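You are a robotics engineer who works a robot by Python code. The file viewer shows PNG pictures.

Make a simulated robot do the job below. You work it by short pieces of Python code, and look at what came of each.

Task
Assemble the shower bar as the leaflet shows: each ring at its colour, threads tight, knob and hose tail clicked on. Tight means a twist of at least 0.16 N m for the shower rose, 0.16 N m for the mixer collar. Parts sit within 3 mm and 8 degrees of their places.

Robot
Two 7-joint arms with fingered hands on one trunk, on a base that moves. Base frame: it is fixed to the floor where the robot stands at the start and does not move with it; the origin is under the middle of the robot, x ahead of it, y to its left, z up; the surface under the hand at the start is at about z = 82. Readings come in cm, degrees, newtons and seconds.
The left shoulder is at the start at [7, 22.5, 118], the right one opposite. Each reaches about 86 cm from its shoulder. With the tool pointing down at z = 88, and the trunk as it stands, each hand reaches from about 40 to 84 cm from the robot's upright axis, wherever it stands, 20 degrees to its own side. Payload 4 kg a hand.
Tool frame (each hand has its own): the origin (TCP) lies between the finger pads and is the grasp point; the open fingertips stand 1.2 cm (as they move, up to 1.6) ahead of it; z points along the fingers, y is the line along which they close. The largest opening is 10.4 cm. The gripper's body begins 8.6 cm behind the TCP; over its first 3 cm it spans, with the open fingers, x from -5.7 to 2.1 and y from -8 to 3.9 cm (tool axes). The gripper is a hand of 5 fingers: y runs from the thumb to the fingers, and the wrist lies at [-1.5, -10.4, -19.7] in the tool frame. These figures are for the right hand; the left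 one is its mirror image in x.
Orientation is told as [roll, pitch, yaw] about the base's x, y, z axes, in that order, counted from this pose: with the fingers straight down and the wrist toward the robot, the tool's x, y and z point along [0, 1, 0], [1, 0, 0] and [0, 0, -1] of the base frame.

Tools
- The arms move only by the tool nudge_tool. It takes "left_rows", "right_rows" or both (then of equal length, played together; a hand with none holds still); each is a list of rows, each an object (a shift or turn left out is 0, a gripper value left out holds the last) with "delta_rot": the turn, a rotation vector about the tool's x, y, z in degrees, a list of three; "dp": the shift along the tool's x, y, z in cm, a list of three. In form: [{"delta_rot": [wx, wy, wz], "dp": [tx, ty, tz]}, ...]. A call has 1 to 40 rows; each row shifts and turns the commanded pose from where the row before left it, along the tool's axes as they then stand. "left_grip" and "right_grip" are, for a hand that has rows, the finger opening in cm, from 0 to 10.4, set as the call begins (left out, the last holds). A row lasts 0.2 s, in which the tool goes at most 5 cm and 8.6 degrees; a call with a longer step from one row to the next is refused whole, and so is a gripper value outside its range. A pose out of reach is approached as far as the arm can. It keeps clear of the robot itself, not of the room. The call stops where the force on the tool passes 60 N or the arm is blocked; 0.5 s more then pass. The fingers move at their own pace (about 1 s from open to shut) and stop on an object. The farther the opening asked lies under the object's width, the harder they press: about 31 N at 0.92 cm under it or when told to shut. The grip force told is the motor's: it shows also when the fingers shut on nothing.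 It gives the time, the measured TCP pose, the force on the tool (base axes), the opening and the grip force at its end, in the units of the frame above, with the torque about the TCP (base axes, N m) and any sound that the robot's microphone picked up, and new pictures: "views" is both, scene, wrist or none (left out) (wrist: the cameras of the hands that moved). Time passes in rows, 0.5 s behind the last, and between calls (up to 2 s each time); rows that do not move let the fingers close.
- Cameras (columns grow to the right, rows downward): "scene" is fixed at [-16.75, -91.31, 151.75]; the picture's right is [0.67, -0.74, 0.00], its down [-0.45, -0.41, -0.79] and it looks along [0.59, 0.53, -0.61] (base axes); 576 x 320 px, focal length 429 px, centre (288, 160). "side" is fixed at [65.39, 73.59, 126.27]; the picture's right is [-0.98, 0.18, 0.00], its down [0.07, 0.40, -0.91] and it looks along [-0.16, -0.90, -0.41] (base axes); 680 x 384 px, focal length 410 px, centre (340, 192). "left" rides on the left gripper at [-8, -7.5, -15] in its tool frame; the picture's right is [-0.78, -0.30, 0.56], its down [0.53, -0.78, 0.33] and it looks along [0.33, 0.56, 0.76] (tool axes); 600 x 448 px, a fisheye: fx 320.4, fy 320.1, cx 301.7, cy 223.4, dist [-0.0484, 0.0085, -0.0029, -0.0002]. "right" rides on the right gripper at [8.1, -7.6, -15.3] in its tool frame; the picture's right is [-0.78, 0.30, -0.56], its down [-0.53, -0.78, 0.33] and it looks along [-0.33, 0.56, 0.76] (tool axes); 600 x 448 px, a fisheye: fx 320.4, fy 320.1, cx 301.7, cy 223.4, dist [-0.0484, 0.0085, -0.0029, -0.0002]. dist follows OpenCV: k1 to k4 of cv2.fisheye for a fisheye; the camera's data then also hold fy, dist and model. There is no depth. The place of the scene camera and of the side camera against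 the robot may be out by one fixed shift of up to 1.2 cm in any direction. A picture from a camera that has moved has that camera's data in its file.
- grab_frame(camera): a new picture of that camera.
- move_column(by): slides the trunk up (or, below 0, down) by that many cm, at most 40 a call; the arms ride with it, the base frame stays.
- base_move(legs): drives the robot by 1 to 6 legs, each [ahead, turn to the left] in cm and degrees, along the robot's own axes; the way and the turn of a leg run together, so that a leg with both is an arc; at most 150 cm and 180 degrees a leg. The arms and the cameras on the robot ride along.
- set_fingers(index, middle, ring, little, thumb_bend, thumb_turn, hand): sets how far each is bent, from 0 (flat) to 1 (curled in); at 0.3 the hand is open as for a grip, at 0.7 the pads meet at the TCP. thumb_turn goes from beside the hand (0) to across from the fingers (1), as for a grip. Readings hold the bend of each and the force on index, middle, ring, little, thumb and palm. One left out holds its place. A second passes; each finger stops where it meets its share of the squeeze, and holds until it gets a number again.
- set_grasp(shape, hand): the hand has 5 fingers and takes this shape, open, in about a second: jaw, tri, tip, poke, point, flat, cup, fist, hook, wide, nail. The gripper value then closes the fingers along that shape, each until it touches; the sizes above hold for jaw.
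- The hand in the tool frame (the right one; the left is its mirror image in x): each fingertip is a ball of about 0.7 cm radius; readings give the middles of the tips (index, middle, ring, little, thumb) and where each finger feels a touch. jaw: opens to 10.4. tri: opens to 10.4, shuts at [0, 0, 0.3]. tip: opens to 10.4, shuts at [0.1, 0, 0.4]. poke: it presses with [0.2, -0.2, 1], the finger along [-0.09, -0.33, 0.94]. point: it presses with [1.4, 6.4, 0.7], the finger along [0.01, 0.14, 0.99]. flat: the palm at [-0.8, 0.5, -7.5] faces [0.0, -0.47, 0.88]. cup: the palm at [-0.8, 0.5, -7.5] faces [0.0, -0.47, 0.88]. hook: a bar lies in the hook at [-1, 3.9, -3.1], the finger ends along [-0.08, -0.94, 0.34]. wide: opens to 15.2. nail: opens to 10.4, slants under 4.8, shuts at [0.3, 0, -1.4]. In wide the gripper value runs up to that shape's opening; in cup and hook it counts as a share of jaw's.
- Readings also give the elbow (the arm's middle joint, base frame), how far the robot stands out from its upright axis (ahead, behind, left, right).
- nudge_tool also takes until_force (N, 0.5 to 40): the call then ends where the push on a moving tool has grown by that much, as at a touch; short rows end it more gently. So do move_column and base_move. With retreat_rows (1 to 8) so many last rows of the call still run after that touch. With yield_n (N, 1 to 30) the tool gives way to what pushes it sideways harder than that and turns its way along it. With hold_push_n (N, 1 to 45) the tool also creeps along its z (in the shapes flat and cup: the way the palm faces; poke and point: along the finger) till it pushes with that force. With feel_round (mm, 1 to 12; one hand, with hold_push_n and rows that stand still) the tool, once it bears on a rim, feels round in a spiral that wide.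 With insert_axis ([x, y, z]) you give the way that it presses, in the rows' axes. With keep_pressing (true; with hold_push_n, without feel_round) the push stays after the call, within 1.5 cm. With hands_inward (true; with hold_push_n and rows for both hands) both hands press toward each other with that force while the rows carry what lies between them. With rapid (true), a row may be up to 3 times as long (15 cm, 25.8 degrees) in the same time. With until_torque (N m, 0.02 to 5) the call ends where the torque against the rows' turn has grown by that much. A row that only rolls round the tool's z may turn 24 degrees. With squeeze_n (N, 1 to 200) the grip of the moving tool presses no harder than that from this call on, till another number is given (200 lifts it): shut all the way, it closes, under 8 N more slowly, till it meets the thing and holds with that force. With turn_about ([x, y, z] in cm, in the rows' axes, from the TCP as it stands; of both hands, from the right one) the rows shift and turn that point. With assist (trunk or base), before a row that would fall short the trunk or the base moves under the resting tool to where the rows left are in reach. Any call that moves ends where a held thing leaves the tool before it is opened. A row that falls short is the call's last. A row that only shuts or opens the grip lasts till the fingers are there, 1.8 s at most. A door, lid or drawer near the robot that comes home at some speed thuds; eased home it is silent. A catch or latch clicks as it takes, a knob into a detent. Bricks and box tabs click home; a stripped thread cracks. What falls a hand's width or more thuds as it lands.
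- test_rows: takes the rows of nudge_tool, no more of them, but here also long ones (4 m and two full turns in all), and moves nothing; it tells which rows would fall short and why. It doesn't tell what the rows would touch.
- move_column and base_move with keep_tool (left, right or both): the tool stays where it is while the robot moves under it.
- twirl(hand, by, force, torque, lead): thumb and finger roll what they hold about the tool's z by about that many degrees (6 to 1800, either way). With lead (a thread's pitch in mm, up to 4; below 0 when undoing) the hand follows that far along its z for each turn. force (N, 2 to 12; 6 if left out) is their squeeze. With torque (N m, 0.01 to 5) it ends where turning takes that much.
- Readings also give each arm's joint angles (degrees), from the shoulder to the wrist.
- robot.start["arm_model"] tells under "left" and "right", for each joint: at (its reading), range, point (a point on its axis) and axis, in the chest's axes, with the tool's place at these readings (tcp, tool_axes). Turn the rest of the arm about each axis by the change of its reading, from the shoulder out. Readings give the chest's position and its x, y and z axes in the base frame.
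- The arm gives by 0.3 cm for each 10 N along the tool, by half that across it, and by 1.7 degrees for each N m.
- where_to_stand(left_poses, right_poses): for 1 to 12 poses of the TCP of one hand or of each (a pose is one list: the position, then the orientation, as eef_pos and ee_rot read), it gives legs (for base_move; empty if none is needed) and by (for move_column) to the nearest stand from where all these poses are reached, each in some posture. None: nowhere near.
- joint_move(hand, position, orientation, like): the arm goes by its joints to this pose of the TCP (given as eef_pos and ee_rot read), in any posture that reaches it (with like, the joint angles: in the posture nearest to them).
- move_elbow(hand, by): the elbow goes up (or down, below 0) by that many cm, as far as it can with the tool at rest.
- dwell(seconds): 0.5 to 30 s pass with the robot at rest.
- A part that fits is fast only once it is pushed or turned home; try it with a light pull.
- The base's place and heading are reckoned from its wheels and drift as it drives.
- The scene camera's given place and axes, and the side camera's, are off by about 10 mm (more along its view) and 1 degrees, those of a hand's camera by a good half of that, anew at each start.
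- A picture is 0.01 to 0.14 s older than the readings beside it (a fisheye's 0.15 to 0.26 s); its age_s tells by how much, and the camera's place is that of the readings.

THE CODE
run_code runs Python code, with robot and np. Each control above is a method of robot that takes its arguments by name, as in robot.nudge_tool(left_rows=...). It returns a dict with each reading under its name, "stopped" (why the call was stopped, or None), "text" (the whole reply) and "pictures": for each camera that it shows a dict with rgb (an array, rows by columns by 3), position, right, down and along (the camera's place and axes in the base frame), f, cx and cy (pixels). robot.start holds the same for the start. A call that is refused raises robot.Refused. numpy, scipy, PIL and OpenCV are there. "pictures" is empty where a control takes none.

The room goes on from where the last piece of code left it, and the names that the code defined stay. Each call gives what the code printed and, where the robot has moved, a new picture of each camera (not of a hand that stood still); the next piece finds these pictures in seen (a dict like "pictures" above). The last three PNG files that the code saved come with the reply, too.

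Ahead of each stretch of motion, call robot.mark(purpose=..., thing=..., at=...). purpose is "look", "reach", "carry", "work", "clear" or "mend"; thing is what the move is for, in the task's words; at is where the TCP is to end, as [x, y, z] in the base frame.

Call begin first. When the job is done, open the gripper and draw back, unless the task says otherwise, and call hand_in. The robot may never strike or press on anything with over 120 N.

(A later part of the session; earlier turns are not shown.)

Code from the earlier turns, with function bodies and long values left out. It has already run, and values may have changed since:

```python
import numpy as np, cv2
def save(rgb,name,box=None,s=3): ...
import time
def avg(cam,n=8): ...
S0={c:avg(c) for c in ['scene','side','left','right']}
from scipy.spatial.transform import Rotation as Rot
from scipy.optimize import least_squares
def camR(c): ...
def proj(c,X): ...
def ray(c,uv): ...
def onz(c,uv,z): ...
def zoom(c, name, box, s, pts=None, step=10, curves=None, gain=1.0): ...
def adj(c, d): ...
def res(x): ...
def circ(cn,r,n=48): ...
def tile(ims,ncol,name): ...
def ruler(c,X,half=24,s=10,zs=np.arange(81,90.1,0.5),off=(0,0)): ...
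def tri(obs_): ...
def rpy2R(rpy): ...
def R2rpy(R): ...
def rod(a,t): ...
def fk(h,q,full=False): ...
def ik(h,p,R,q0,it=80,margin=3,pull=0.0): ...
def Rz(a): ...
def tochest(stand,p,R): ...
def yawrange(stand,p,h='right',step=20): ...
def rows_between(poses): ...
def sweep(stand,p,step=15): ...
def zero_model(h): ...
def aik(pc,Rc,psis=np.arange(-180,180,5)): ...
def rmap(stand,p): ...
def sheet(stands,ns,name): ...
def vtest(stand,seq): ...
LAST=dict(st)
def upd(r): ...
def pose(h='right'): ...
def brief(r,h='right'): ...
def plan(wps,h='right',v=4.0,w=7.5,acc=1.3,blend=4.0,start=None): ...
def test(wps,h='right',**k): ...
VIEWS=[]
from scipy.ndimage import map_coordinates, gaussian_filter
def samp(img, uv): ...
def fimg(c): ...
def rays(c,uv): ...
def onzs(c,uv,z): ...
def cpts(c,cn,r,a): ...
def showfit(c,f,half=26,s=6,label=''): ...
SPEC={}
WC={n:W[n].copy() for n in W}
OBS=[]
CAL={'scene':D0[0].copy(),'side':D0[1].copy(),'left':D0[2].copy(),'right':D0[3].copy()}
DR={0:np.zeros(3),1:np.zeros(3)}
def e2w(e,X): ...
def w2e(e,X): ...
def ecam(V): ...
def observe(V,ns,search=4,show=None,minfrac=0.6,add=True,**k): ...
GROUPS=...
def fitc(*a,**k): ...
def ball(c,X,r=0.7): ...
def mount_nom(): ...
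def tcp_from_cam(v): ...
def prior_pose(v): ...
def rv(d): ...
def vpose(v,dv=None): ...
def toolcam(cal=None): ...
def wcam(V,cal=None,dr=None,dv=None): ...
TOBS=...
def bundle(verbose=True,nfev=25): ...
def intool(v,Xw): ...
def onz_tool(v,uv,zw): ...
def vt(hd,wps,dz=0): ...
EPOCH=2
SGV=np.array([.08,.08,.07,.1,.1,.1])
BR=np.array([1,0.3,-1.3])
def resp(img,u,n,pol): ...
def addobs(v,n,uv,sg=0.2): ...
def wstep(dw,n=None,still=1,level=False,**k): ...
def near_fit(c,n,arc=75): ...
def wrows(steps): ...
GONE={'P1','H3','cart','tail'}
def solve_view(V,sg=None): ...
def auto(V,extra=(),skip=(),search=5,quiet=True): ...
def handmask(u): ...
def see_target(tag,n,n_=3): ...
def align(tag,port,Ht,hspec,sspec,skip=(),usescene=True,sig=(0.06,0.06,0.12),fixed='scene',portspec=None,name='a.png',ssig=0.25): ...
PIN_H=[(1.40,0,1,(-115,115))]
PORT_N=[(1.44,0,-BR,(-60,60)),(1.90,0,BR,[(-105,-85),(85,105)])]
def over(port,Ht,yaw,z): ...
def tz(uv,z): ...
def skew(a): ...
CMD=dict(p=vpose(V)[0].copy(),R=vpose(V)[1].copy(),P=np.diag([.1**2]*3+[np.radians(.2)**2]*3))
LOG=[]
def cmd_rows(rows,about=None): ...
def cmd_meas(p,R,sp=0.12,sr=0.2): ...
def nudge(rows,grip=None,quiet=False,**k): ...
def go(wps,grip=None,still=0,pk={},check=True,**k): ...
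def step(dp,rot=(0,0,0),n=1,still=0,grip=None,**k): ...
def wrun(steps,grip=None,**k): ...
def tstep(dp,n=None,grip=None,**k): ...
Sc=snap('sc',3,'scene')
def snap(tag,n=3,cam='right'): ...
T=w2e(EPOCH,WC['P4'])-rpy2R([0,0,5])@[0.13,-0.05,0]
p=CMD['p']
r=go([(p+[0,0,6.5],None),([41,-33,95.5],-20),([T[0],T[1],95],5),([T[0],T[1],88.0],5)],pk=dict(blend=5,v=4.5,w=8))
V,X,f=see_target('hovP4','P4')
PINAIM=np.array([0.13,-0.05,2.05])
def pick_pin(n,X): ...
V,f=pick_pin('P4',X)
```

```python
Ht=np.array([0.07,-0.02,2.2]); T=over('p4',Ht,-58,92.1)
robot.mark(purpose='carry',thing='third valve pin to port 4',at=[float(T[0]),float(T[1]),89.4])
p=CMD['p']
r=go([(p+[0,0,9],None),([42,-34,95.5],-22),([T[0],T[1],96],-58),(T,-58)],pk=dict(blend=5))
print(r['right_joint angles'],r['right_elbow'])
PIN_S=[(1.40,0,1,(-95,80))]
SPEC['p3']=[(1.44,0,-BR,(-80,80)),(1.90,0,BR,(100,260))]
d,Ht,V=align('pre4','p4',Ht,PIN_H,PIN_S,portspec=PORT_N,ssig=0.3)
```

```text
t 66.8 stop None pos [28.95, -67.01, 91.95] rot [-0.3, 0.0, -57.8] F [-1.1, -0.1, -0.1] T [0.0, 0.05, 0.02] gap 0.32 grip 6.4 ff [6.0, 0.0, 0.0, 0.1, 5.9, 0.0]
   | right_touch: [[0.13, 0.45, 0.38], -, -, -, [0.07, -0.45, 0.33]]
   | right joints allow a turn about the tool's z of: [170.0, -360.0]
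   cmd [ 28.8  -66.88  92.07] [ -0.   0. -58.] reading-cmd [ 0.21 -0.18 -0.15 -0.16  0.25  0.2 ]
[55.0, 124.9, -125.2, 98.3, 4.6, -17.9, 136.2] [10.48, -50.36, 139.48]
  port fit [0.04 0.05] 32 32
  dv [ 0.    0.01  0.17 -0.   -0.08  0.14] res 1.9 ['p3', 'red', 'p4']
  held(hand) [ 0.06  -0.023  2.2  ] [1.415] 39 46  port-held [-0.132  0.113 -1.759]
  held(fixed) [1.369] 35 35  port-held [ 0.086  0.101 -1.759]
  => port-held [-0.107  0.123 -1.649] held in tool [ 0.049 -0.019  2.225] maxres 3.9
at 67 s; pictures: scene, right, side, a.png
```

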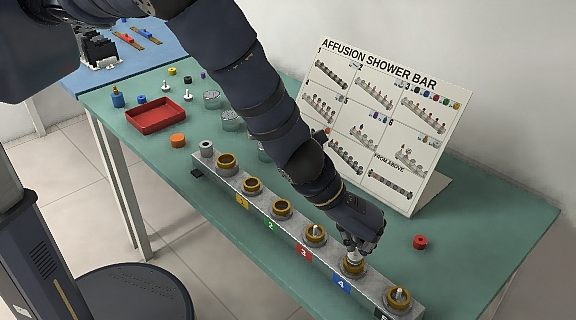

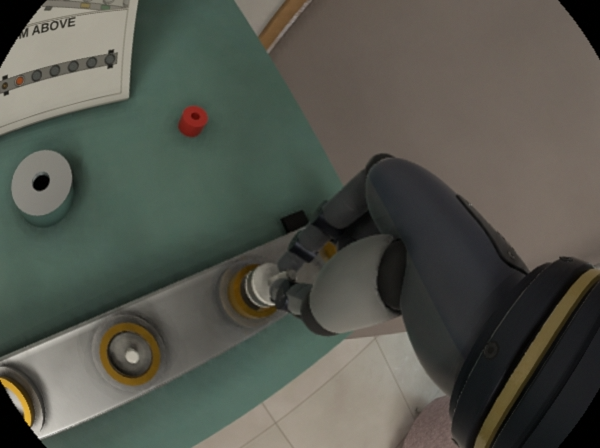

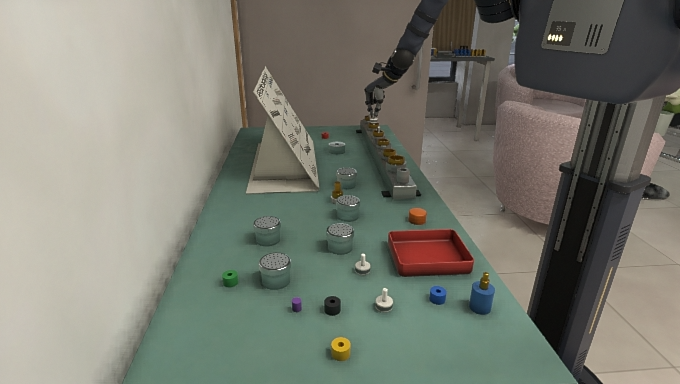

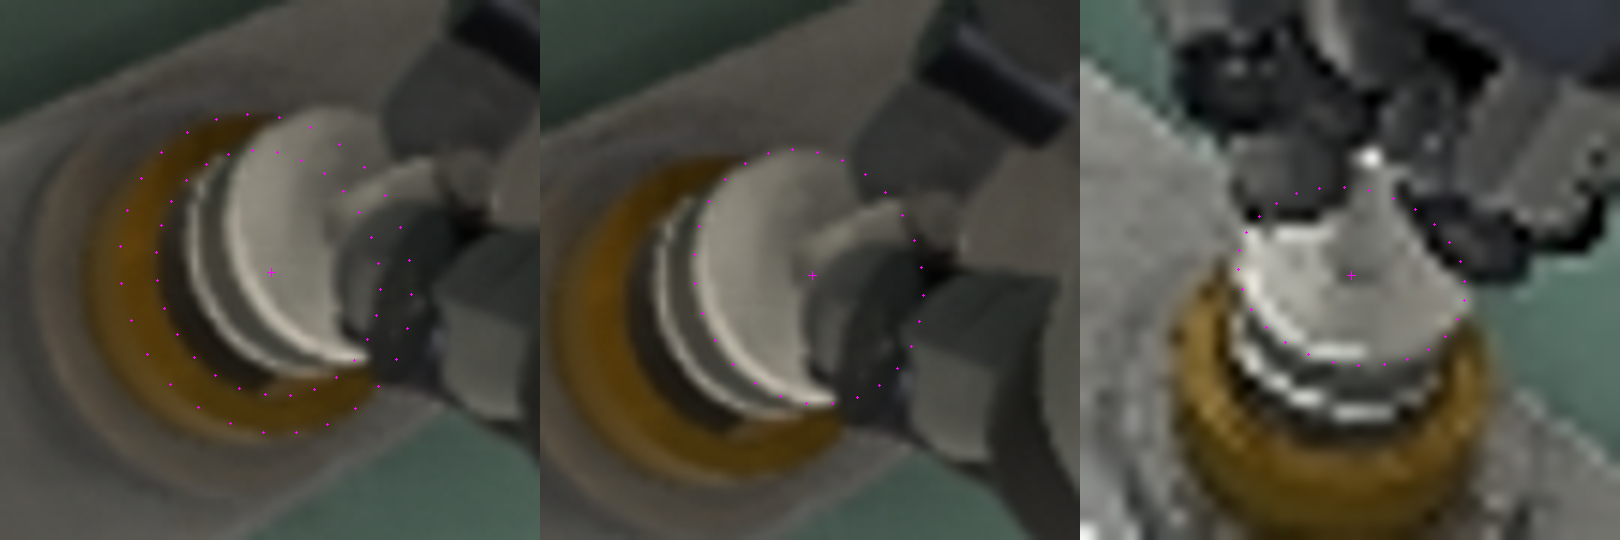

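```python
from scipy.ndimage import maximum_filter
def rose_dots(c,cn,rad=2.6):
    img=fimg(c).mean(2); u0=proj(c,circ(cn,rad+0.4)); x0,y0=np.maximum(u0.min(0).astype(int)-2,0); x1,y1=np.minimum(u0.max(0).astype(int)+3,[599,447])
    sub=img[y0:y1,x0:x1]; sc=c['f']/np.linalg.norm(cn-c['position']); s1=max(0.7,0.07*sc)
    dog=(gaussian_filter(sub,s1*2.2)-gaussian_filter(sub,s1))/gaussian_filter(sub,s1*3)
    ys,xs=np.nonzero((dog==maximum_filter(dog,3))&(dog>0.025)); pts=[]
    for y,x in zip(ys,xs):
        if y<1 or x<1 or y>=dog.shape[0]-1 or x>=dog.shape[1]-1: continue
        g=np.array([dog[y,x+1]-dog[y,x-1],dog[y+1,x]-dog[y-1,x]])/2
        Hs=np.array([[dog[y,x+1]+dog[y,x-1]-2*dog[y,x],(dog[y+1,x+1]+dog[y-1,x-1]-dog[y+1,x-1]-dog[y-1,x+1])/4],[0,dog[y+1,x]+dog[y-1,x]-2*dog[y,x]]]); Hs[1,0]=Hs[0,1]
        ev=np.linalg.eigvalsh(-Hs)
        if ev[0]<=0 or ev[1]/ev[0]>4: continue
        pts.append(np.array([x+x0+.5,y+y0+.5])-np.linalg.solve(Hs,g))
    return np.array(pts).reshape(-1,2)
v=[v for v in VIEWS if v['tag']=='hovP4'][0]; c=wcam(v); pts=rose_dots(c,WC['RD']); X=onzs(c,pts,WC['RD'][2]); m=np.linalg.norm(X-WC['RD'],axis=1)<2.25; X=X[m]; cn=X.mean(0)
rr=np.linalg.norm(X-cn,axis=1); an=np.degrees(np.arctan2(*(X-cn).T[1::-1])); print(len(X),(cn-WC['RD']).round(3))
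for lo,hi in((0,1),(1,1.7),(1.7,2.3)):
    k=(rr>lo)&(rr<hi); print(k.sum(),rr[k].mean().round(3),rr[k].std().round(3),np.sort(an[k]).round(0))
```

```text
36 [ 0.122 -0.03  -0.   ]
6 0.689 0.002 [-163. -104.  -43.   16.   76.  137.]
12 1.329 0.002 [-164. -134. -104.  -74.  -43.  -14.   16.   46.   76.  106.  136.  166.]
18 1.968 0.003 [-164. -144. -124. -104.  -84.  -64.  -44.  -24.   -4.   16.   36.   56.
   76.   96.  116.  136.  156.  176.]
at 67 s; pictures: none, as the robot has not moved
```

```python
PAT=np.array([[r_*np.cos(a),r_*np.sin(a)] for r_,n_ in((0.689,6),(1.329,12),(1.968,18)) for a in np.arange(n_)*2*np.pi/n_])
from scipy.spatial import cKDTree
def rose_fit(c,cn,rng=0.6,mask=None):
    pts=rose_dots(c,np.asarray(cn))
    if mask is not None and len(pts): pts=pts[mask(pts)]
    if len(pts)<8: return None
    X=onzs(c,pts,cn[2])[:,:2]; k=np.linalg.norm(X-cn[:2],axis=1)<2.0+rng; X=X[k]; pts=pts[k]
    if len(X)<8: return None
    tr=cKDTree(PAT); g=np.arange(-rng,rng+.01,0.08); G=np.stack(np.meshgrid(g,g),-1).reshape(-1,1,2)+cn[:2]; best=(-1,)
    for a in np.arange(0,60,3):
        d,_=tr.query((X[None]-G)@Rz(a)[:2,:2]); sc=np.exp(-(d/0.09)**2).sum(1)
        if sc.max()>best[0]: best=(sc.max(),G[sc.argmax(),0],a)
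    x=np.r_[best[1],best[2],1.0]
    for it in range(2):
        d,j=tr.query((X-x[:2])@Rz(x[2])[:2,:2]/x[3]); ok=d<0.13
        if ok.sum()<8: return None
        s=least_squares(lambda x:((X[ok]-x[:2])@Rz(x[2])[:2,:2]-PAT[j[ok]]*x[3]).ravel(),x,loss='soft_l1',f_scale=0.01); x=s.x
    C=np.r_[x[:2],cn[2]]
    return dict(c=C,uv=proj(c,C)[0],ang=x[2]%60,scale=x[3],n=int(ok.sum()),rms=float(np.sqrt(np.mean(s.fun**2))),pts=pts[ok],pat=PAT[j[ok]],r=np.array([2.32]),circs=[(2.32,0,1)])
ROSES=['RA','RB','RC','RD','RE']
OBS[:]=[o for o in OBS if o[1] not in ROSES]
for n in ROSES: SPEC.pop(n,None)
def auto_roses(V,verbose=False):
    c=wcam(V); out={}
    for n in ROSES:
        if n in GONE: continue
        u=proj(c,WC[n])[0]
        if not(0<u[0]<600 and 0<u[1]<448) or np.linalg.norm(WC[n]-c['position'])>52: continue
        f=rose_fit(c,WC[n],mask=handmask if V['cam']=='right' else None)
        if f is not None and f['n']>=16 and f['rms']<0.04:
            addobs(V,n,f['uv'],0.15); out[n]=f
            if verbose: print(V['tag'],n,(f['c']-WC[n])[:2].round(2),'ang',round(f['ang'],1),'scale',round(f['scale'],4),f['n'],round(f['rms'],3))
    return out
for v in [S0['right'],S0['left']]+VIEWS: auto_roses(v,True)
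for v in VIEWS:
    if v['tag'] in('pre5','pre4'): OBS[:]=[o for o in OBS if not(o[0] is v and o[3]==0.6)]
    if v['tag'] in('pre4',): observe(v,['collar'],5)
t=time.time(); s=bundle(nfev=12); print(time.time()-t)
print({n:WC[n].round(2) for n in ['inlet','mixer','p1','p2','p3','p4','p5','red','collar']})
```

```text
s0right RD [-0.01  0.01] ang 16.1 scale 1.0169 36 0.021
s0right RE [0.04 0.03] ang 50.9 scale 1.0122 36 0.017
s0left RA [0.04 0.02] ang 34.8 scale 1.005 24 0.031
s0left RB [ 0.04 -0.  ] ang 8.4 scale 1.0087 24 0.026
s0left RC [0.03 0.  ] ang 46.9 scale 1.0117 36 0.019
s0left RD [0.02 0.01] ang 16.3 scale 1.0117 36 0.01
overP1 RA [0.01 0.01] ang 34.9 scale 1.0151 36 0.005
carry1 RA [0.01 0.02] ang 34.9 scale 1.0137 30 0.021
carry1 RC [ 0.02 -0.  ] ang 47.0 scale 1.0159 36 0.008
turned RA [ 0.03 -0.01] ang 34.7 scale 1.0115 34 0.021
turned RB [0.03 0.01] ang 8.7 scale 1.0112 36 0.013
turned RC [ 0.01 -0.  ] ang 46.9 scale 1.0148 36 0.006
turned RD [0.02 0.02] ang 16.2 scale 1.0164 36 0.007
turned RE [0.04 0.03] ang 50.9 scale 1.0171 36 0.008
hovP5 RB [ 0.05 -0.05] ang 8.7 scale 1.014 36 0.003
atP5 RB [ 0.03 -0.01] ang 8.6 scale 1.0164 30 0.002
gripP5 RB [-0.07 -0.14] ang 8.6 scale 1.019 30 0.005
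hovP4 RA [-0.11 -0.42] ang 34.8 scale 0.9964 34 0.009
hovP4 RB [-0.16 -0.18] ang 8.6 scale 0.9964 36 0.008
hovP4 RC [ 0.07 -0.26] ang 46.9 scale 1.0006 36 0.003
hovP4 RD [ 0.12 -0.03] ang 16.3 scale 1.0003 36 0.003
atP4 RB [-0.18 -0.19] ang 8.7 scale 0.9939 36 0.008
atP4 RC [ 0.09 -0.31] ang 46.9 scale 0.9957 33 0.003
atP4 RD [ 0.16 -0.02] ang 16.2 scale 0.9966 36 0.003
gripP4 RB [ 0.26 -0.06] ang 8.6 scale 1.022 36 0.008
gripP4 RC [ 0.15 -0.03] ang 46.9 scale 1.0239 32 0.003
gripP4 RD [ 0.11 -0.09] ang 16.2 scale 1.0238 36 0.003
  pre4 collar [-0.11 -0.05] [0.81 2.79] 123 / 144 
HE [ 0.795  0.367 -0.189 -0.076  0.065 -0.645] +- [0.039 0.042 0.085 0.074 0.074 0.068]
drift {1: [-0.05, 0.17, -0.32], 2: [-0.03, 0.07, 0.03]}
rms px: pre5b 0.11, pre5c 0.07, in5 0.06, hovP4 0.35, atP4 0.76, pre4 0.17, gripP5 0.16, gripP4 0.17
tips [ 1.3 -1.1 -0.5  2.5 -0.3 -0.4  0.3  1.2  0.4 -0.4  0.8 -0.4  0.6  1.1
  0.2  0.5]
z {'RA': 86.46, 'P1': 83.42, 'yellow': 83.86, 'p1': 88.24}
  dv atP4 [-0.01  0.09  0.11  0.22 -0.05  0.05]
  dv pre4 [-0.01  0.01  0.17  0.03 -0.23  0.1 ]
  dv gripP5 [ 0.09  0.08  0.02  0.    0.01 -0.08]
  dv gripP4 [-0.06  0.06 -0.13 -0.04  0.01  0.07]
7.361088991165161
{'inlet': array([ 33.2 , -18.91,  89.25]), 'mixer': array([ 32.43, -27.39,  89.48]), 'p1': array([ 31.57, -36.79,  88.24]), 'p2': array([ 30.63, -46.76,  88.24]), 'p3': array([ 29.72, -56.75,  88.24]), 'p4': array([ 28.78, -66.69,  88.24]), 'p5': array([ 27.85, -76.66,  88.24]), 'red': array([ 45.82, -72.07,  83.86]), 'collar': array([ 44.09, -55.85,  84.72])}
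at 67 s; pictures: none, as the robot has not moved
```

```python
PAT=PAT*(2.0/1.968)
STALE={'carry1','hov3','hovP5','atP5','pre5','pre5b','pre5c','hovP4','atP4','pre4'}
import inspect
def sgv(v): return SGV*np.array([3,3,4,1.5,1.5,1.5]) if v['tag'] in STALE else SGV
def bundle(verbose=True,nfev=15):
    ns=sorted({o[1] for o in OBS}); vs=[]
    for o in OBS:
        if not any(o[0] is v for v in vs): vs.append(o[0])
    cs=list(CAL); es=[e for e in DR if e!=0]; hv=[v for v in vs if v['cam']=='right']
    x0=np.r_[np.concatenate([CAL[c] for c in cs]),np.concatenate([DR[e] for e in es]),np.concatenate([WC[n] for n in ns]),np.concatenate([v.get('dv',np.zeros(6)) for v in hv])]
    o1=24;o2=o1+3*len(es);o3=o2+3*len(ns); ix={n:i for i,n in enumerate(ns)}
    hidx=lambda v:next((i for i,u in enumerate(hv) if u is v),None)
    per=[(v,[o for o in OBS if o[0] is v]) for v in vs]
    per=[(v,np.array([ix[o[1]] for o in os_]),np.array([o[2] for o in os_]),np.array([o[3] for o in os_])[:,None],hidx(v)) for v,os_ in per]
    th=[hidx(t[1]) for t in TOBS]; SG=np.array([sgv(v) for v in hv])
    Xp=np.array([WC[n] for n in ns]); cache={}
    gdr=lambda x,e:np.zeros(3) if e==0 else x[o1+3*es.index(e):o1+3*es.index(e)+3]
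    gdv=lambda x,hi:np.zeros(6) if hi is None else x[o3+6*hi:o3+6*hi+6]
    def f(x):
        X=x[o2:o3].reshape(-1,3); r=[]
        for k,(v,ii,uv,sg,hi) in enumerate(per):
            ci=cs.index(v['cam']); cal=x[6*ci:6*ci+6]; dr=gdr(x,v['epoch']); dv=gdv(x,hi)
            key=(k,np.r_[cal,dr,dv,X[ii].ravel()].tobytes())
            if key not in cache: cache[key]=((proj(wcam(v,cal,dr,dv),X[ii])-uv)/sg).ravel()
            r.append(cache[key])
        for k,(v,hvw,Xt,uv,sg) in enumerate(TOBS):
            ci=cs.index(v['cam']); cal=x[6*ci:6*ci+6]; dr=gdr(x,hvw['epoch']); dv=gdv(x,th[k]); key=('t',k,np.r_[cal,dr,dv].tobytes())
            if key not in cache:
                if v['cam']=='right': cache[key]=(proj(toolcam(cal),Xt)[0]-uv)/sg
                else:
                    p_,R_=vpose(hvw,dv); cache[key]=(proj(adj(v,cal),Rz(dr[2])@(p_+R_@Xt)+[dr[0],dr[1],0])[0]-uv)/sg
            r.append(cache[key])
        for i,c in enumerate(cs):
            sp,sr=(np.array([1,1,2.]),0.8) if c in('scene','side') else (np.array([.6,.6,1.2]),0.6)
            r+=[x[6*i:6*i+3]/sp,x[6*i+3:6*i+6]/sr]
        r.append((x[o1:o2].reshape(-1,3)/[1,1,1]).ravel())
        r.append((x[o3:].reshape(-1,6)/SG).ravel())
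        r.append(((X-Xp)/5).ravel())
        for g in GROUPS:
            z=X[[ix[n] for n in g if n in ix],2]
            if len(z): r.append((z-z.mean())/0.01)
        Pp=X[[ix[n] for n in GROUPS[3]],:2]; r.append((np.diff(Pp,2,axis=0)/0.005).ravel())   # ports evenly in a row
        return np.concatenate(r)
    s=least_squares(f,x0,max_nfev=nfev,x_scale='jac'); x=s.x
    for i,c in enumerate(cs): CAL[c]=x[6*i:6*i+6].copy()
    for i,e in enumerate(es): DR[e]=x[o1+3*i:o1+3*i+3].copy()
    for n in ns: WC[n]=x[o2+3*ix[n]:o2+3*ix[n]+3].copy()
    for i,v in enumerate(hv): v['dv']=x[o3+6*i:o3+6*i+6].copy()
    sd=np.sqrt(np.diag(np.linalg.inv(s.jac.T@s.jac)))
    if verbose:
        print('HE',CAL['right'].round(3),'+-',sd[18:24].round(3),'cost',round(s.cost,1),s.status); print('drift',{e:DR[e].round(2).tolist() for e in es})
        k=0;o=[]
        for v,ii,uv,sg,hi in per:
            rr=s.fun[k:k+2*len(ii)].reshape(-1,2); k+=2*len(ii)
            o+=['%s/%s %.1f'%(v['tag'],ns[i],np.abs(q).max()) for i,q in zip(ii,rr) if np.abs(q).max()>1.8]
        print('outliers:',', '.join(o)); print('z',{g[0]:float(round(WC[g[0]][2],2)) for g in GROUPS},'pitch',np.linalg.norm(WC['p1']-WC['p5']).round(3)/4)
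    return s
OBS[:]=[o for o in OBS if o[1]!='H3']
V=snap('pre4r'); o=auto(V,skip=['p4']); observe(V,['collar'],5)
t=time.time(); s=bundle(); print(time.time()-t)
for v in VIEWS: print(v['tag'],v.get('dv',np.zeros(6)).round(2))
print({n:WC[n].round(2) for n in ['inlet','mixer','p1','p2','p3','p4','p5','red','collar']})
d,Ht,V=align('pre4s','p4',np.array([0.07,-0.02,2.2]),PIN_H,PIN_S,portspec=PORT_N,ssig=0.3)
```

```text
pre4r collar [-0.15 -0.06] [0.8  2.78] 124 / 144 
HE [ 0.789  0.369 -0.194 -0.065  0.049 -0.676] +- [0.035 0.037 0.078 0.071 0.072 0.067] cost 48.3 2
drift {1: [-0.07, 0.09, -0.28], 2: [-0.07, 0.09, 0.08]}
outliers: s0left/knob 1.9
z {'RA': 86.5, 'P1': 83.45, 'yellow': 83.88, 'p1': 88.27} pitch 9.99225
3.2156317234039307
high46 [-0.02 -0.02  0.03  0.02  0.03  0.01]
overP1 [-0.02 -0.05 -0.01 -0.03  0.01 -0.05]
hovP1 [-0.05 -0.04  0.    0.01 -0.   -0.02]
atP1 [-0.05  0.05  0.03 -0.01  0.01  0.03]
atP1b [ 0.05  0.03 -0.   -0.    0.    0.02]
gripP1 [ 0.06  0.05 -0.02  0.01 -0.01  0.01]
carry1 [ 0.1  -0.05  0.06 -0.03 -0.06 -0.06]
turned [ 0.01 -0.14 -0.03  0.03 -0.   -0.04]
hov3 [-0.02  0.07 -0.12 -0.04 -0.04 -0.03]
pre3 [ 0.07  0.02 -0.1  -0.04  0.07 -0.08]
in3 [-0.    0.01 -0.03 -0.07  0.02  0.02]
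hovP5 [-0.11 -0.03  0.06 -0.01  0.01 -0.04]
atP5 [ 0.06  0.1   0.03  0.01 -0.    0.03]
gripP5 [ 0.06  0.04 -0.   -0.    0.   -0.03]
pre5 [ 0.06 -0.06  0.08 -0.   -0.01 -0.02]
pre5b [ 0.04 -0.03 -0.09  0.    0.01  0.01]
pre5c [-0.14 -0.1   0.01 -0.01  0.01 -0.03]
in5 [-0.01  0.01 -0.07 -0.01  0.05 -0.02]
hovP4 [-0.03 -0.02  0.32 -0.02 -0.02  0.04]
atP4 [-0.1   0.05  0.3   0.05  0.02  0.03]
gripP4 [-0.08  0.02 -0.08 -0.04  0.01  0.03]
pre4 [-0.02  0.05  0.24  0.09 -0.03  0.09]
pre4r [-0.02  0.05  0.19  0.06 -0.13  0.08]
{'inlet': array([ 33.2 , -18.89,  89.28]), 'mixer': array([ 32.42, -27.37,  89.52]), 'p1': array([ 31.56, -36.76,  88.27]), 'p2': array([ 30.64, -46.71,  88.27]), 'p3': array([ 29.72, -56.66,  88.27]), 'p4': array([ 28.8 , -66.61,  88.27]), 'p5': array([ 27.88, -76.56,  88.27]), 'red': array([ 45.77, -71.97,  83.88]), 'collar': array([ 44.04, -55.78,  84.77])}
  port fit [0.04 0.03] 32 32
  dv [-0.02  0.05  0.17 -0.   -0.06  0.07] res 1.0 ['p3', 'red', 'p4']
  held(hand) [ 0.06 -0.03  2.2 ] [1.418] 39 46  port-held [-0.112  0.119 -1.726]
  held(fixed) [1.367] 35 35  port-held [ 0.064  0.084 -1.726]
  => port-held [-0.095  0.126 -1.655] held in tool [ 0.051 -0.027  2.223] maxres 2.2
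at 67 s; pictures: a.png
```

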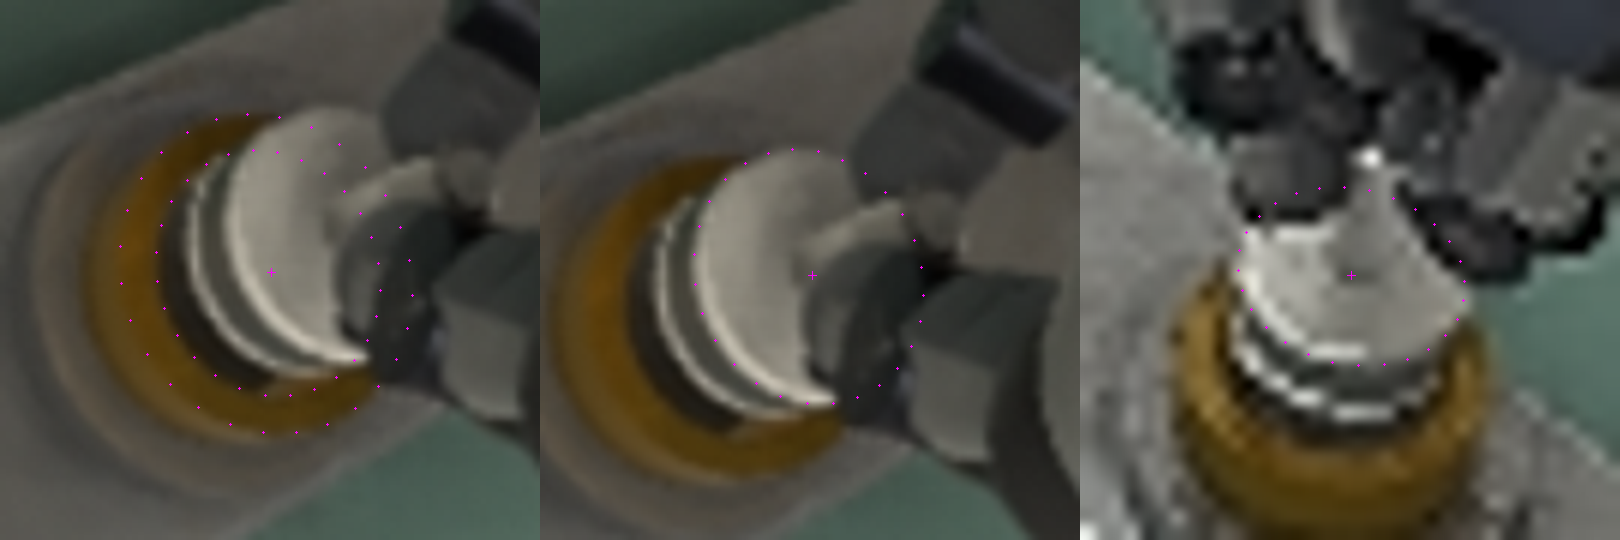

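```python
STALE|={'pre4r','pre4s'}; OBS[:]=[o for o in OBS if o[0]['tag'] not in('pre4r','pre4s')]
r=upd(robot.dwell(seconds=0.5)); brief(r)
d,Ht,V=align('pre4t','p4',np.array([0.07,-0.02,2.2]),PIN_H,PIN_S,portspec=PORT_N,ssig=0.3)
```

```text
t 67.3 stop None pos [28.98, -67.0, 91.97] rot [-0.3, 0.0, -57.8] F [-0.5, 0.4, 0.1] T [-0.01, 0.01, -0.02] gap 0.31 grip 6.1 ff [5.9, 0.0, 0.0, 0.0, 5.7, 0.1]
   | left_mean force: [0.25, -0.59, 0.2]
   | right_mean force: [-0.46, 0.05, 0.02]
   | right_touch: [[0.15, 0.43, 0.38], -, -, -, [0.17, -0.41, 0.36]]
  port fit [ 0.08 -0.05] 31 32
  dv [-0.07  0.02 -0.01 -0.    0.01  0.03] res 0.3 ['collar', 'p3', 'red', 'p4']
  held(hand) [ 0.061 -0.033  2.2  ] [1.415] 40 46  port-held [-0.078  0.14  -1.561]
  held(fixed) [1.352] 35 35  port-held [-0.025  0.094 -1.561]
  => port-held [-0.073  0.132 -1.56 ] held in tool [ 0.063 -0.038  2.197] maxres 1.1
at 67 s; pictures: scene, side, a.png
```

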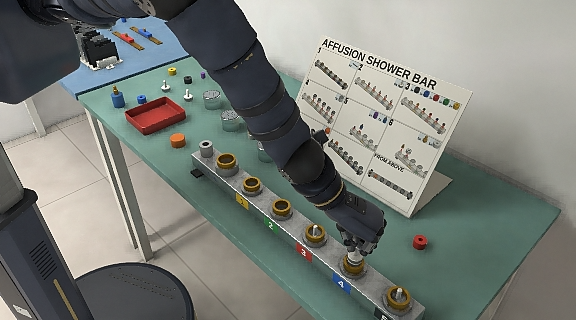

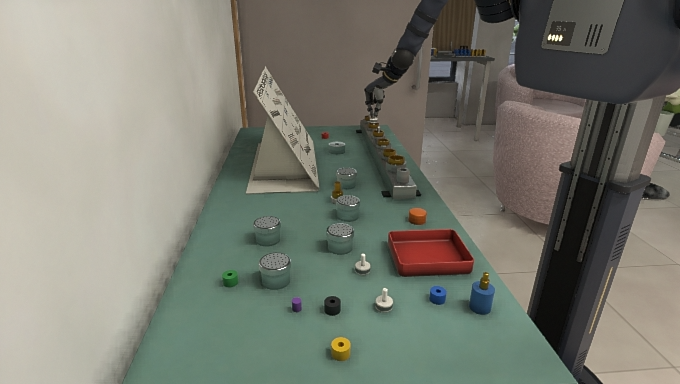

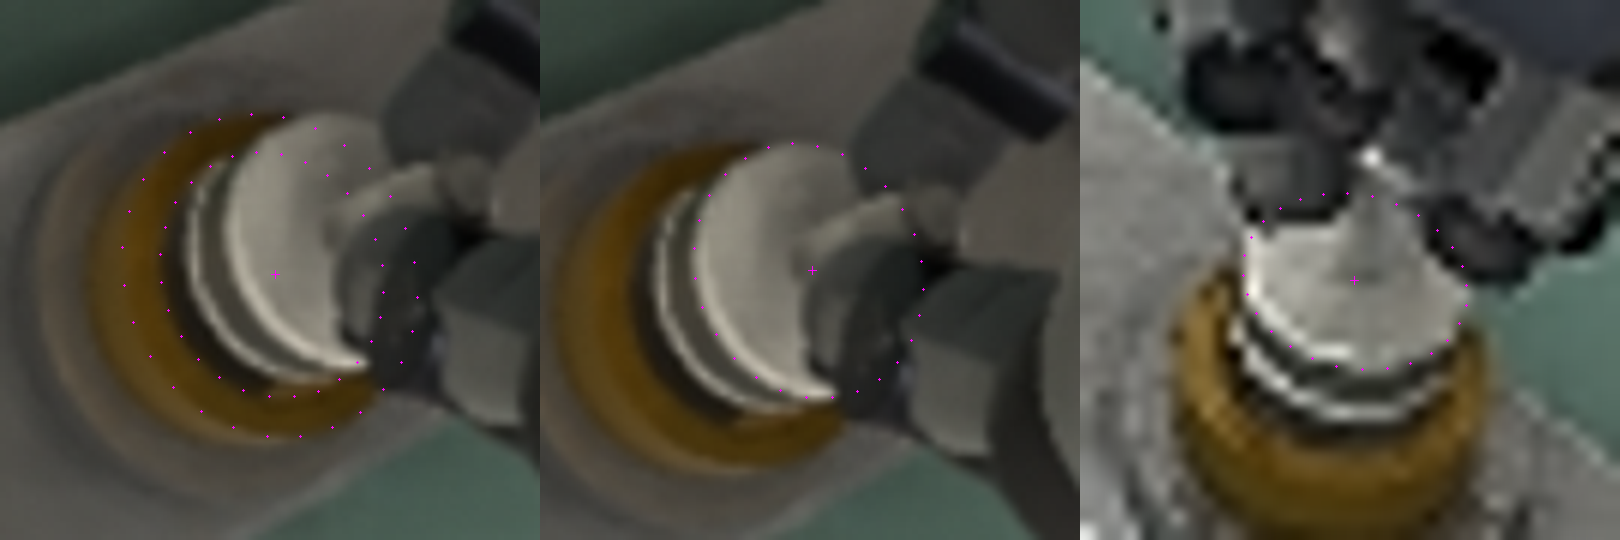

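```python
def vis_meas(V): 
    p_,R_=vpose(V); return cmd_meas(p_,R_,sp=0.1,sr=0.3)
def seat_pin(port,d,Ht,usescene=True):
    for i in range(2):
        if np.hypot(*d[:2])<0.035: break
        dz=min(0,d[2]+1.33)
        r=wrun([[d[0],d[1],dz],[0,0,0],[0,0,0]],quiet=True)
        d,Ht,V=align('c%d'%i+port,port,Ht,PIN_H,PIN_S,portspec=None,ssig=0.35,usescene=usescene)
        if np.hypot(*d[:2])<0.06: break
    if np.hypot(*d[:2])>0.09: print('not centred'); return None
    n0=int(np.ceil((-d[2]-1.1+0.3)/0.1))
    r=wrun([[d[0],d[1],-0.1]]+[[0,0,-0.1]]*(n0-1)+[[0,0,-0.28]]*5+[[0,0,-0.12]]*8,until_force=2.2)
    return r
vis_meas(V)
r=seat_pin('p4',d,Ht)
```

```text
dv [-0.09 -0.06 -0.01 -0.04  0.02 -0.07] res 0.6 ['collar', 'p3', 'red']
  held(hand) [0.149 0.012 2.197] [1.425] 39 46  port-held [-0.019 -0.012 -1.371]
  held(fixed) [1.361] 35 35  port-held [ 0.042 -0.043 -1.371]
  => port-held [-0.006 -0.017 -1.363] held in tool [0.141 0.006 2.202] maxres 1.3
t 72.1 stop stopped in row 17 (right hand): the force on the tool changed by as much as was asked; the commanded pose now lies on the row's line, as far along as the tool got pos [28.68, -66.77, 89.43] rot [-0.3, 0.0, -57.8] F [0.0, -0.4, 0.0] T [-0.02, 0.0, 0.02] gap 0.24 grip 5.4 ff [6.3, 0.1, 0.0, 0.1, 6.1, 0.1]
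   | right_touch: [[0.19, 0.39, 0.38], -, -, -, [0.1, -0.42, 0.37]]
   | right joints allow a turn about the tool's z of: [160.0, -150.0]
   | stopped in row 17 (right hand): the force on the tool changed by as much as was asked; the commanded pose now lies on the row's line, as far along as the tool got
   cmd [ 28.73 -66.77  89.43] [ -0.1   0.  -57.9] reading-cmd [-0.05  0.    0.   -0.16  0.18  0.13]
at 72 s; pictures: scene, right, side, a.png
```

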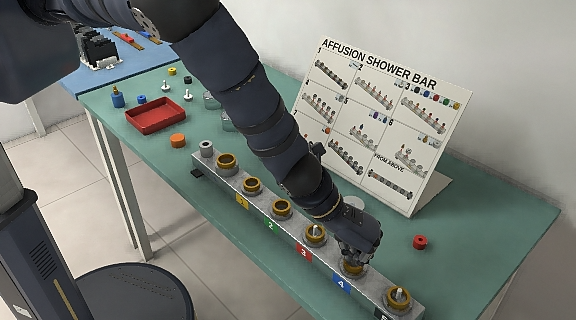

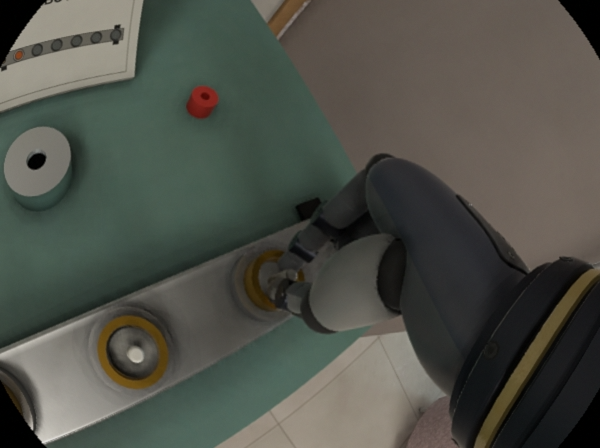

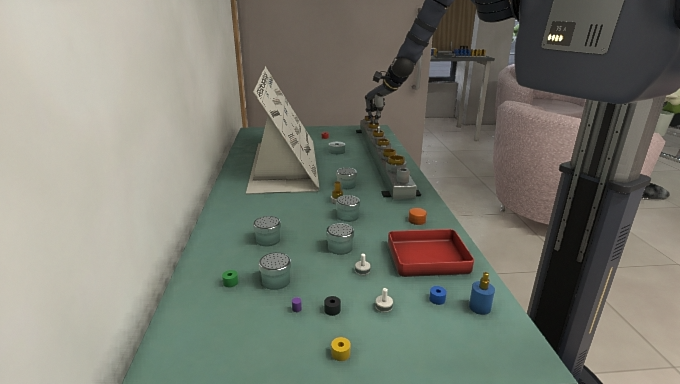

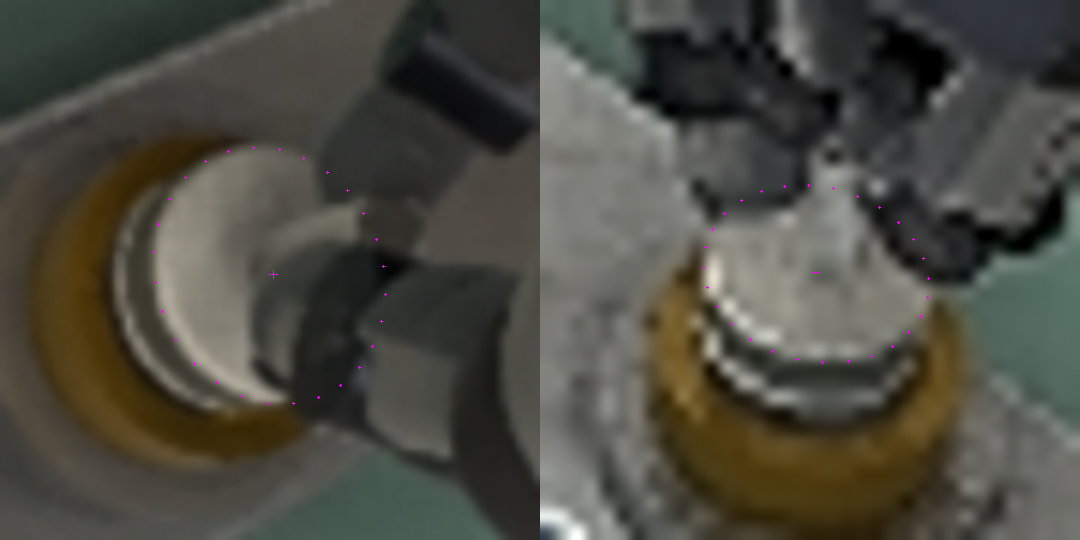

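```python
print(LAST['right_fingertips'],LAST['right_bend'])
robot.mark(purpose='clear',thing='third valve pin, seated in port 4',at=[28.7,-66.8,95])
r=step([0,0,0],grip=1.4,quiet=True); print(r['right_fingertips'],r['right_finger forces'])
def above(n,yaw,z,aim):
    T=w2e(EPOCH,WC[n])-rpy2R([0,0,yaw])@[aim[0],aim[1],0]; T[2]=z; return T
T=above('P3',25,88.0,PINAIM)
robot.mark(purpose='reach',thing='fourth valve pin',at=[float(T[0]),float(T[1]),85.5])
p=CMD['p']
r=go([(p+[0,0,6.5],None),([42,-30,95.5],-15),([T[0],T[1],95],25),(T,25)],pk=dict(blend=5,v=4.5,w=8),still=2)
print(r['right_joint angles'],r['right_elbow'])
_auto=auto
def auto(V,**k):
    o=_auto(V,**k); o.update(auto_roses(V)); return o
V,X,f=see_target('hovP3','P3'); vis_meas(V)
def tstep(dp,n=None,grip=None,still=2,**k):
    dp=np.array(dp,float); n=n or max(2,int(np.ceil(abs(dp[2])/0.9)))
    return nudge([dict(dp=[float(dp[0]*w),float(dp[1]*w),float(dp[2]/n)]) for w in ([1.0]+[0]*(n-1) if n<3 else [0.7,0.3]+[0]*(n-2))]+[dict(dp=[0,0,0])]*still,grip,**k)
def pick_pin(n,X):
    r=tstep(X-PINAIM)
    V,X,f=see_target('at'+n,n)
    if abs(X[0]-PINAIM[0])>0.11 or abs(X[1]-PINAIM[1])>0.2:
        r=step((X-PINAIM)*[0.9,0.9,0.5],still=2); V,X,f=see_target('at2'+n,n)
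    vis_meas(V)
    r=step([0,0,0],grip=0,squeeze_n=8); GONE.add(n); print(r['right_fingertips'])
    V=snap('grip'+n); V['dv']=np.r_[vpose(VIEWS[-2])[0]-V['pp'][0],VIEWS[-2]['dv'][3:]]; f=fitc(wcam(V),WC[n],PIN_H,search=4,freer=True); print('  held',intool(V,f['c']).round(3),f['uv'].round(2))
    return V,f
if np.abs((X-PINAIM)[:2]).max()<0.4: V,f=pick_pin('P3',X)
zoom(V,'a.png',(238,250,308,320),9)
```

```text
[[0.21, 0.81, 0.42], [-0.91, -0.17, -5.86], [-2.58, -0.49, -6.46], [-3.67, -0.58, -7.1], [0.18, -0.97, 0.28]] [0.68, 1.0, 1.0, 1.0, 0.69, 1.0]
[[0.1, 1.45, 0.39], [-0.95, -0.43, -4.85], [-2.47, -0.74, -5.86], [-3.54, -0.83, -6.4], [0.05, -1.65, 0.31]] [1.3, 0.0, 0.1, 0.0, 0.0, 0.1]
t 78.9 stop None pos [50.8, 11.99, 88.08] rot [-0.3, -0.2, 25.3] F [-0.5, 0.0, -0.5] T [-0.02, 0.01, 0.0] gap 1.56 grip 0.2 ff [0.1, 0.0, 0.0, 0.0, 0.0, 0.0]
   | left_mean force: [-0.22, 0.36, -0.14]
   | right_mean force: [0.27, 0.38, 0.23]
   | right joints allow a turn about the tool's z of: [120.0, -50.0]
   cmd [50.84 11.87 88.04] [-0. -0. 25.] reading-cmd [-0.1   0.15  0.08 -0.19 -0.31  0.3 ]
[55.9, 31.1, -88.5, 102.6, 20.9, -70.7, 78.6] [43.03, -24.3, 113.75]
  dv [ 0.03  0.05  0.04 -0.01  0.    0.05] res 0.3 ['P2', 'P3', 'black', 'blue', 'purple', 'yellow', 'RC']
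   P3 in tool [ 0.039 -0.03   4.656] r [1.388]
t 80.0 stop None pos [50.91, 11.8, 85.27] rot [-0.3, -0.2, 25.3] F [-0.3, 0.3, 0.9] T [-0.01, 0.0, 0.03] gap 1.56 grip 0.0 ff [0.0, 0.0, 0.0, 0.0, 0.0, 0.0]
   | left_mean force: [-0.69, -0.13, -0.07]
   | right_mean force: [0.32, 0.4, -0.17]
   | right joints allow a turn about the tool's z of: [130.0, -50.0]
   cmd [50.89 11.8  85.41] [-0.1 -0.1 25.1] reading-cmd [ 0.02 -0.   -0.19 -0.18 -0.25  0.24]
  dv [ 0.01 -0.11 -0.   -0.03 -0.03  0.08] res 0.7 ['P2', 'P3', 'black', 'blue', 'purple', 'yellow', 'RC']
   P3 in tool [ 0.28  -0.005  1.901] r [1.402]
t 80.7 stop None pos [50.92, 11.94, 85.52] rot [-0.3, -0.3, 25.3] F [0.2, 0.5, -0.3] T [0.0, 0.02, -0.01] gap 1.56 grip 0.0 ff [0.1, 0.0, 0.0, 0.0, 0.0, 0.0]
   | left_mean force: [0.26, 0.25, -0.12]
   | right_mean force: [-0.04, -0.09, 0.07]
   | right joints allow a turn about the tool's z of: [130.0, -50.0]
   cmd [50.87 11.94 85.49] [-0.1 -0.1 25.1] reading-cmd [ 0.05 -0.    0.03 -0.11 -0.31  0.23]
  dv [-0.01 -0.03 -0.09  0.04 -0.03  0.04] res 0.6 ['P2', 'P3', 'black', 'blue', 'purple', 'yellow', 'RC']
   P3 in tool [ 0.054 -0.084  1.985] r [1.412]
t 82.0 stop None pos [50.92, 11.91, 85.51] rot [-0.3, -0.3, 25.2] F [0.1, -0.3, 0.5] T [0.01, 0.01, -0.01] gap 0.44 grip 8.0 ff [7.5, 0.0, 0.1, 0.1, 7.5, 0.1]
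   | left_mean force: [-0.04, 0.0, 0.0]
   | right_mean force: [-0.19, 0.11, 0.45]
   | right_touch: [[0.14, 0.36, 0.36], -, -, -, [-0.02, -0.49, 0.36]]
   | right joints allow a turn about the tool's z of: [130.0, -50.0]
[[0.06, 0.97, 0.4], [-0.77, -0.29, -5.2], [-2.44, -0.7, -5.98], [-3.59, -0.79, -6.46], [0.02, -0.99, 0.25]]
  held [ 0.115 -0.064  1.984] [272.12 283.44]
at 82 s; pictures: scene, right, side, a.png
```

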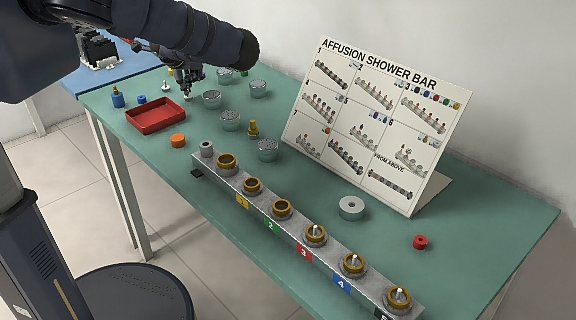

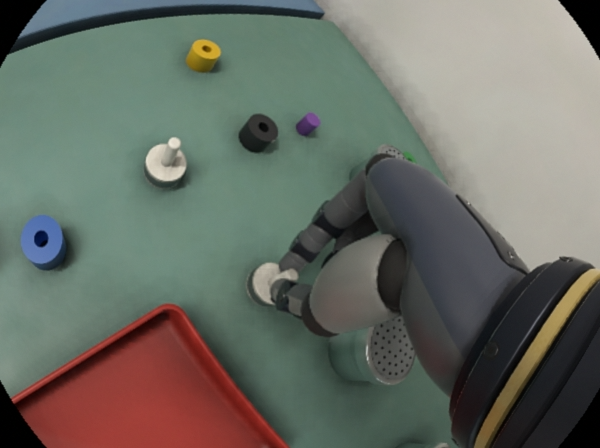

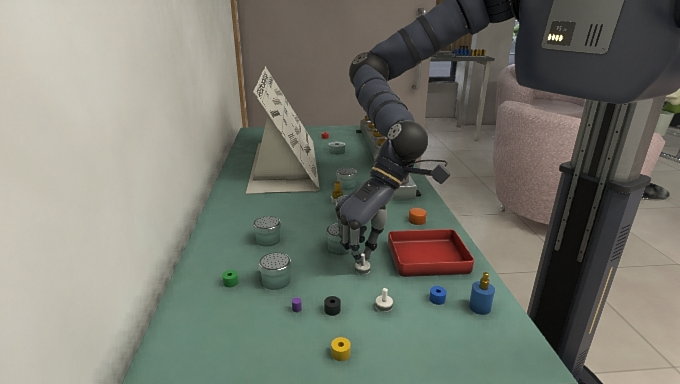

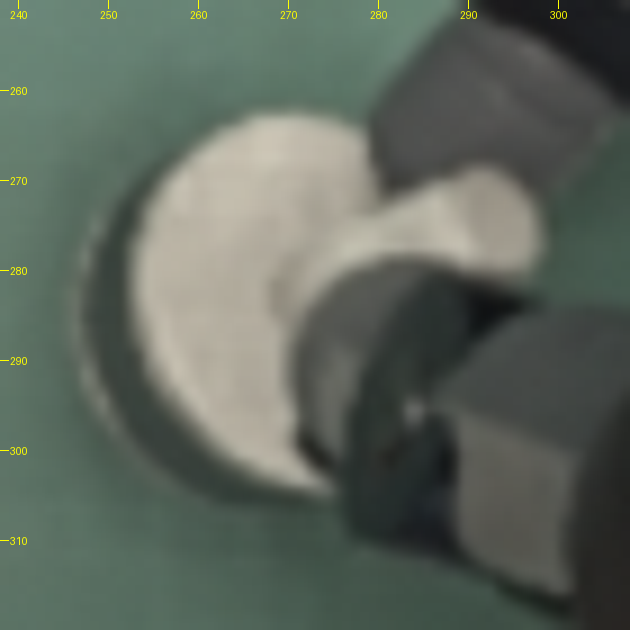

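```python
Ht=np.array([0.08,-0.03,2.08]); T=over('p2',Ht,-38,92.0)
robot.mark(purpose='carry',thing='fourth valve pin to port 2',at=[float(T[0]),float(T[1]),89.3])
p=CMD['p']
r=go([(p+[0,0,9],None),([45,-24,95.5],-10),([T[0],T[1],96],-38),(T,-38)],pk=dict(blend=5),still=2)
print(r['right_joint angles'],r['right_elbow'])
SPEC['mixer']=[(1.85,0,-BR,(-80,80)),(2.28,0,BR,(100,260))]
d,Ht,V=align('pre2','p2',Ht,PIN_H,PIN_S,portspec=PORT_N,ssig=0.3); e=vis_meas(V)
```

```text
t 87.2 stop None pos [30.68, -46.88, 91.76] rot [0.1, 0.1, -37.9] F [-0.2, -0.8, -0.9] T [0.01, -0.03, 0.0] gap 0.33 grip 8.1 ff [7.4, 0.1, 0.1, 0.1, 7.4, 0.0]
   | left_mean force: [-0.18, -0.01, 0.18]
   | right_mean force: [-0.46, -0.68, -0.11]
   | right_touch: [[0.12, 0.43, 0.41], -, -, -, [0.12, -0.28, 0.3]]
   | right joints allow a turn about the tool's z of: [90.0, -320.0]
   cmd [ 30.63 -46.92  91.94] [  0.   0. -38.] reading-cmd [ 0.06  0.04 -0.24  0.14  0.02  0.1 ]
[51.0, 123.0, -125.3, 130.4, -15.2, -42.7, 138.6] [11.78, -50.13, 139.83]
  port fit [ 0.07 -0.08] 32 32
  dv [-0.07  0.09  0.    0.05 -0.01 -0.11] res 0.6 ['collar', 'p1', 'RE', 'p2']
  held(hand) [ 0.15  -0.021  2.08 ] [1.411] 40 46  port-held [-0.013 -0.189 -1.48 ]
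  held(fixed) [1.406] 35 35  port-held [ 0.11  -0.112 -1.48 ]
  => port-held [-0.007 -0.158 -1.417] held in tool [ 0.122 -0.003  2.138] maxres 1.2
at 87 s; pictures: scene, right, side, a.png
```

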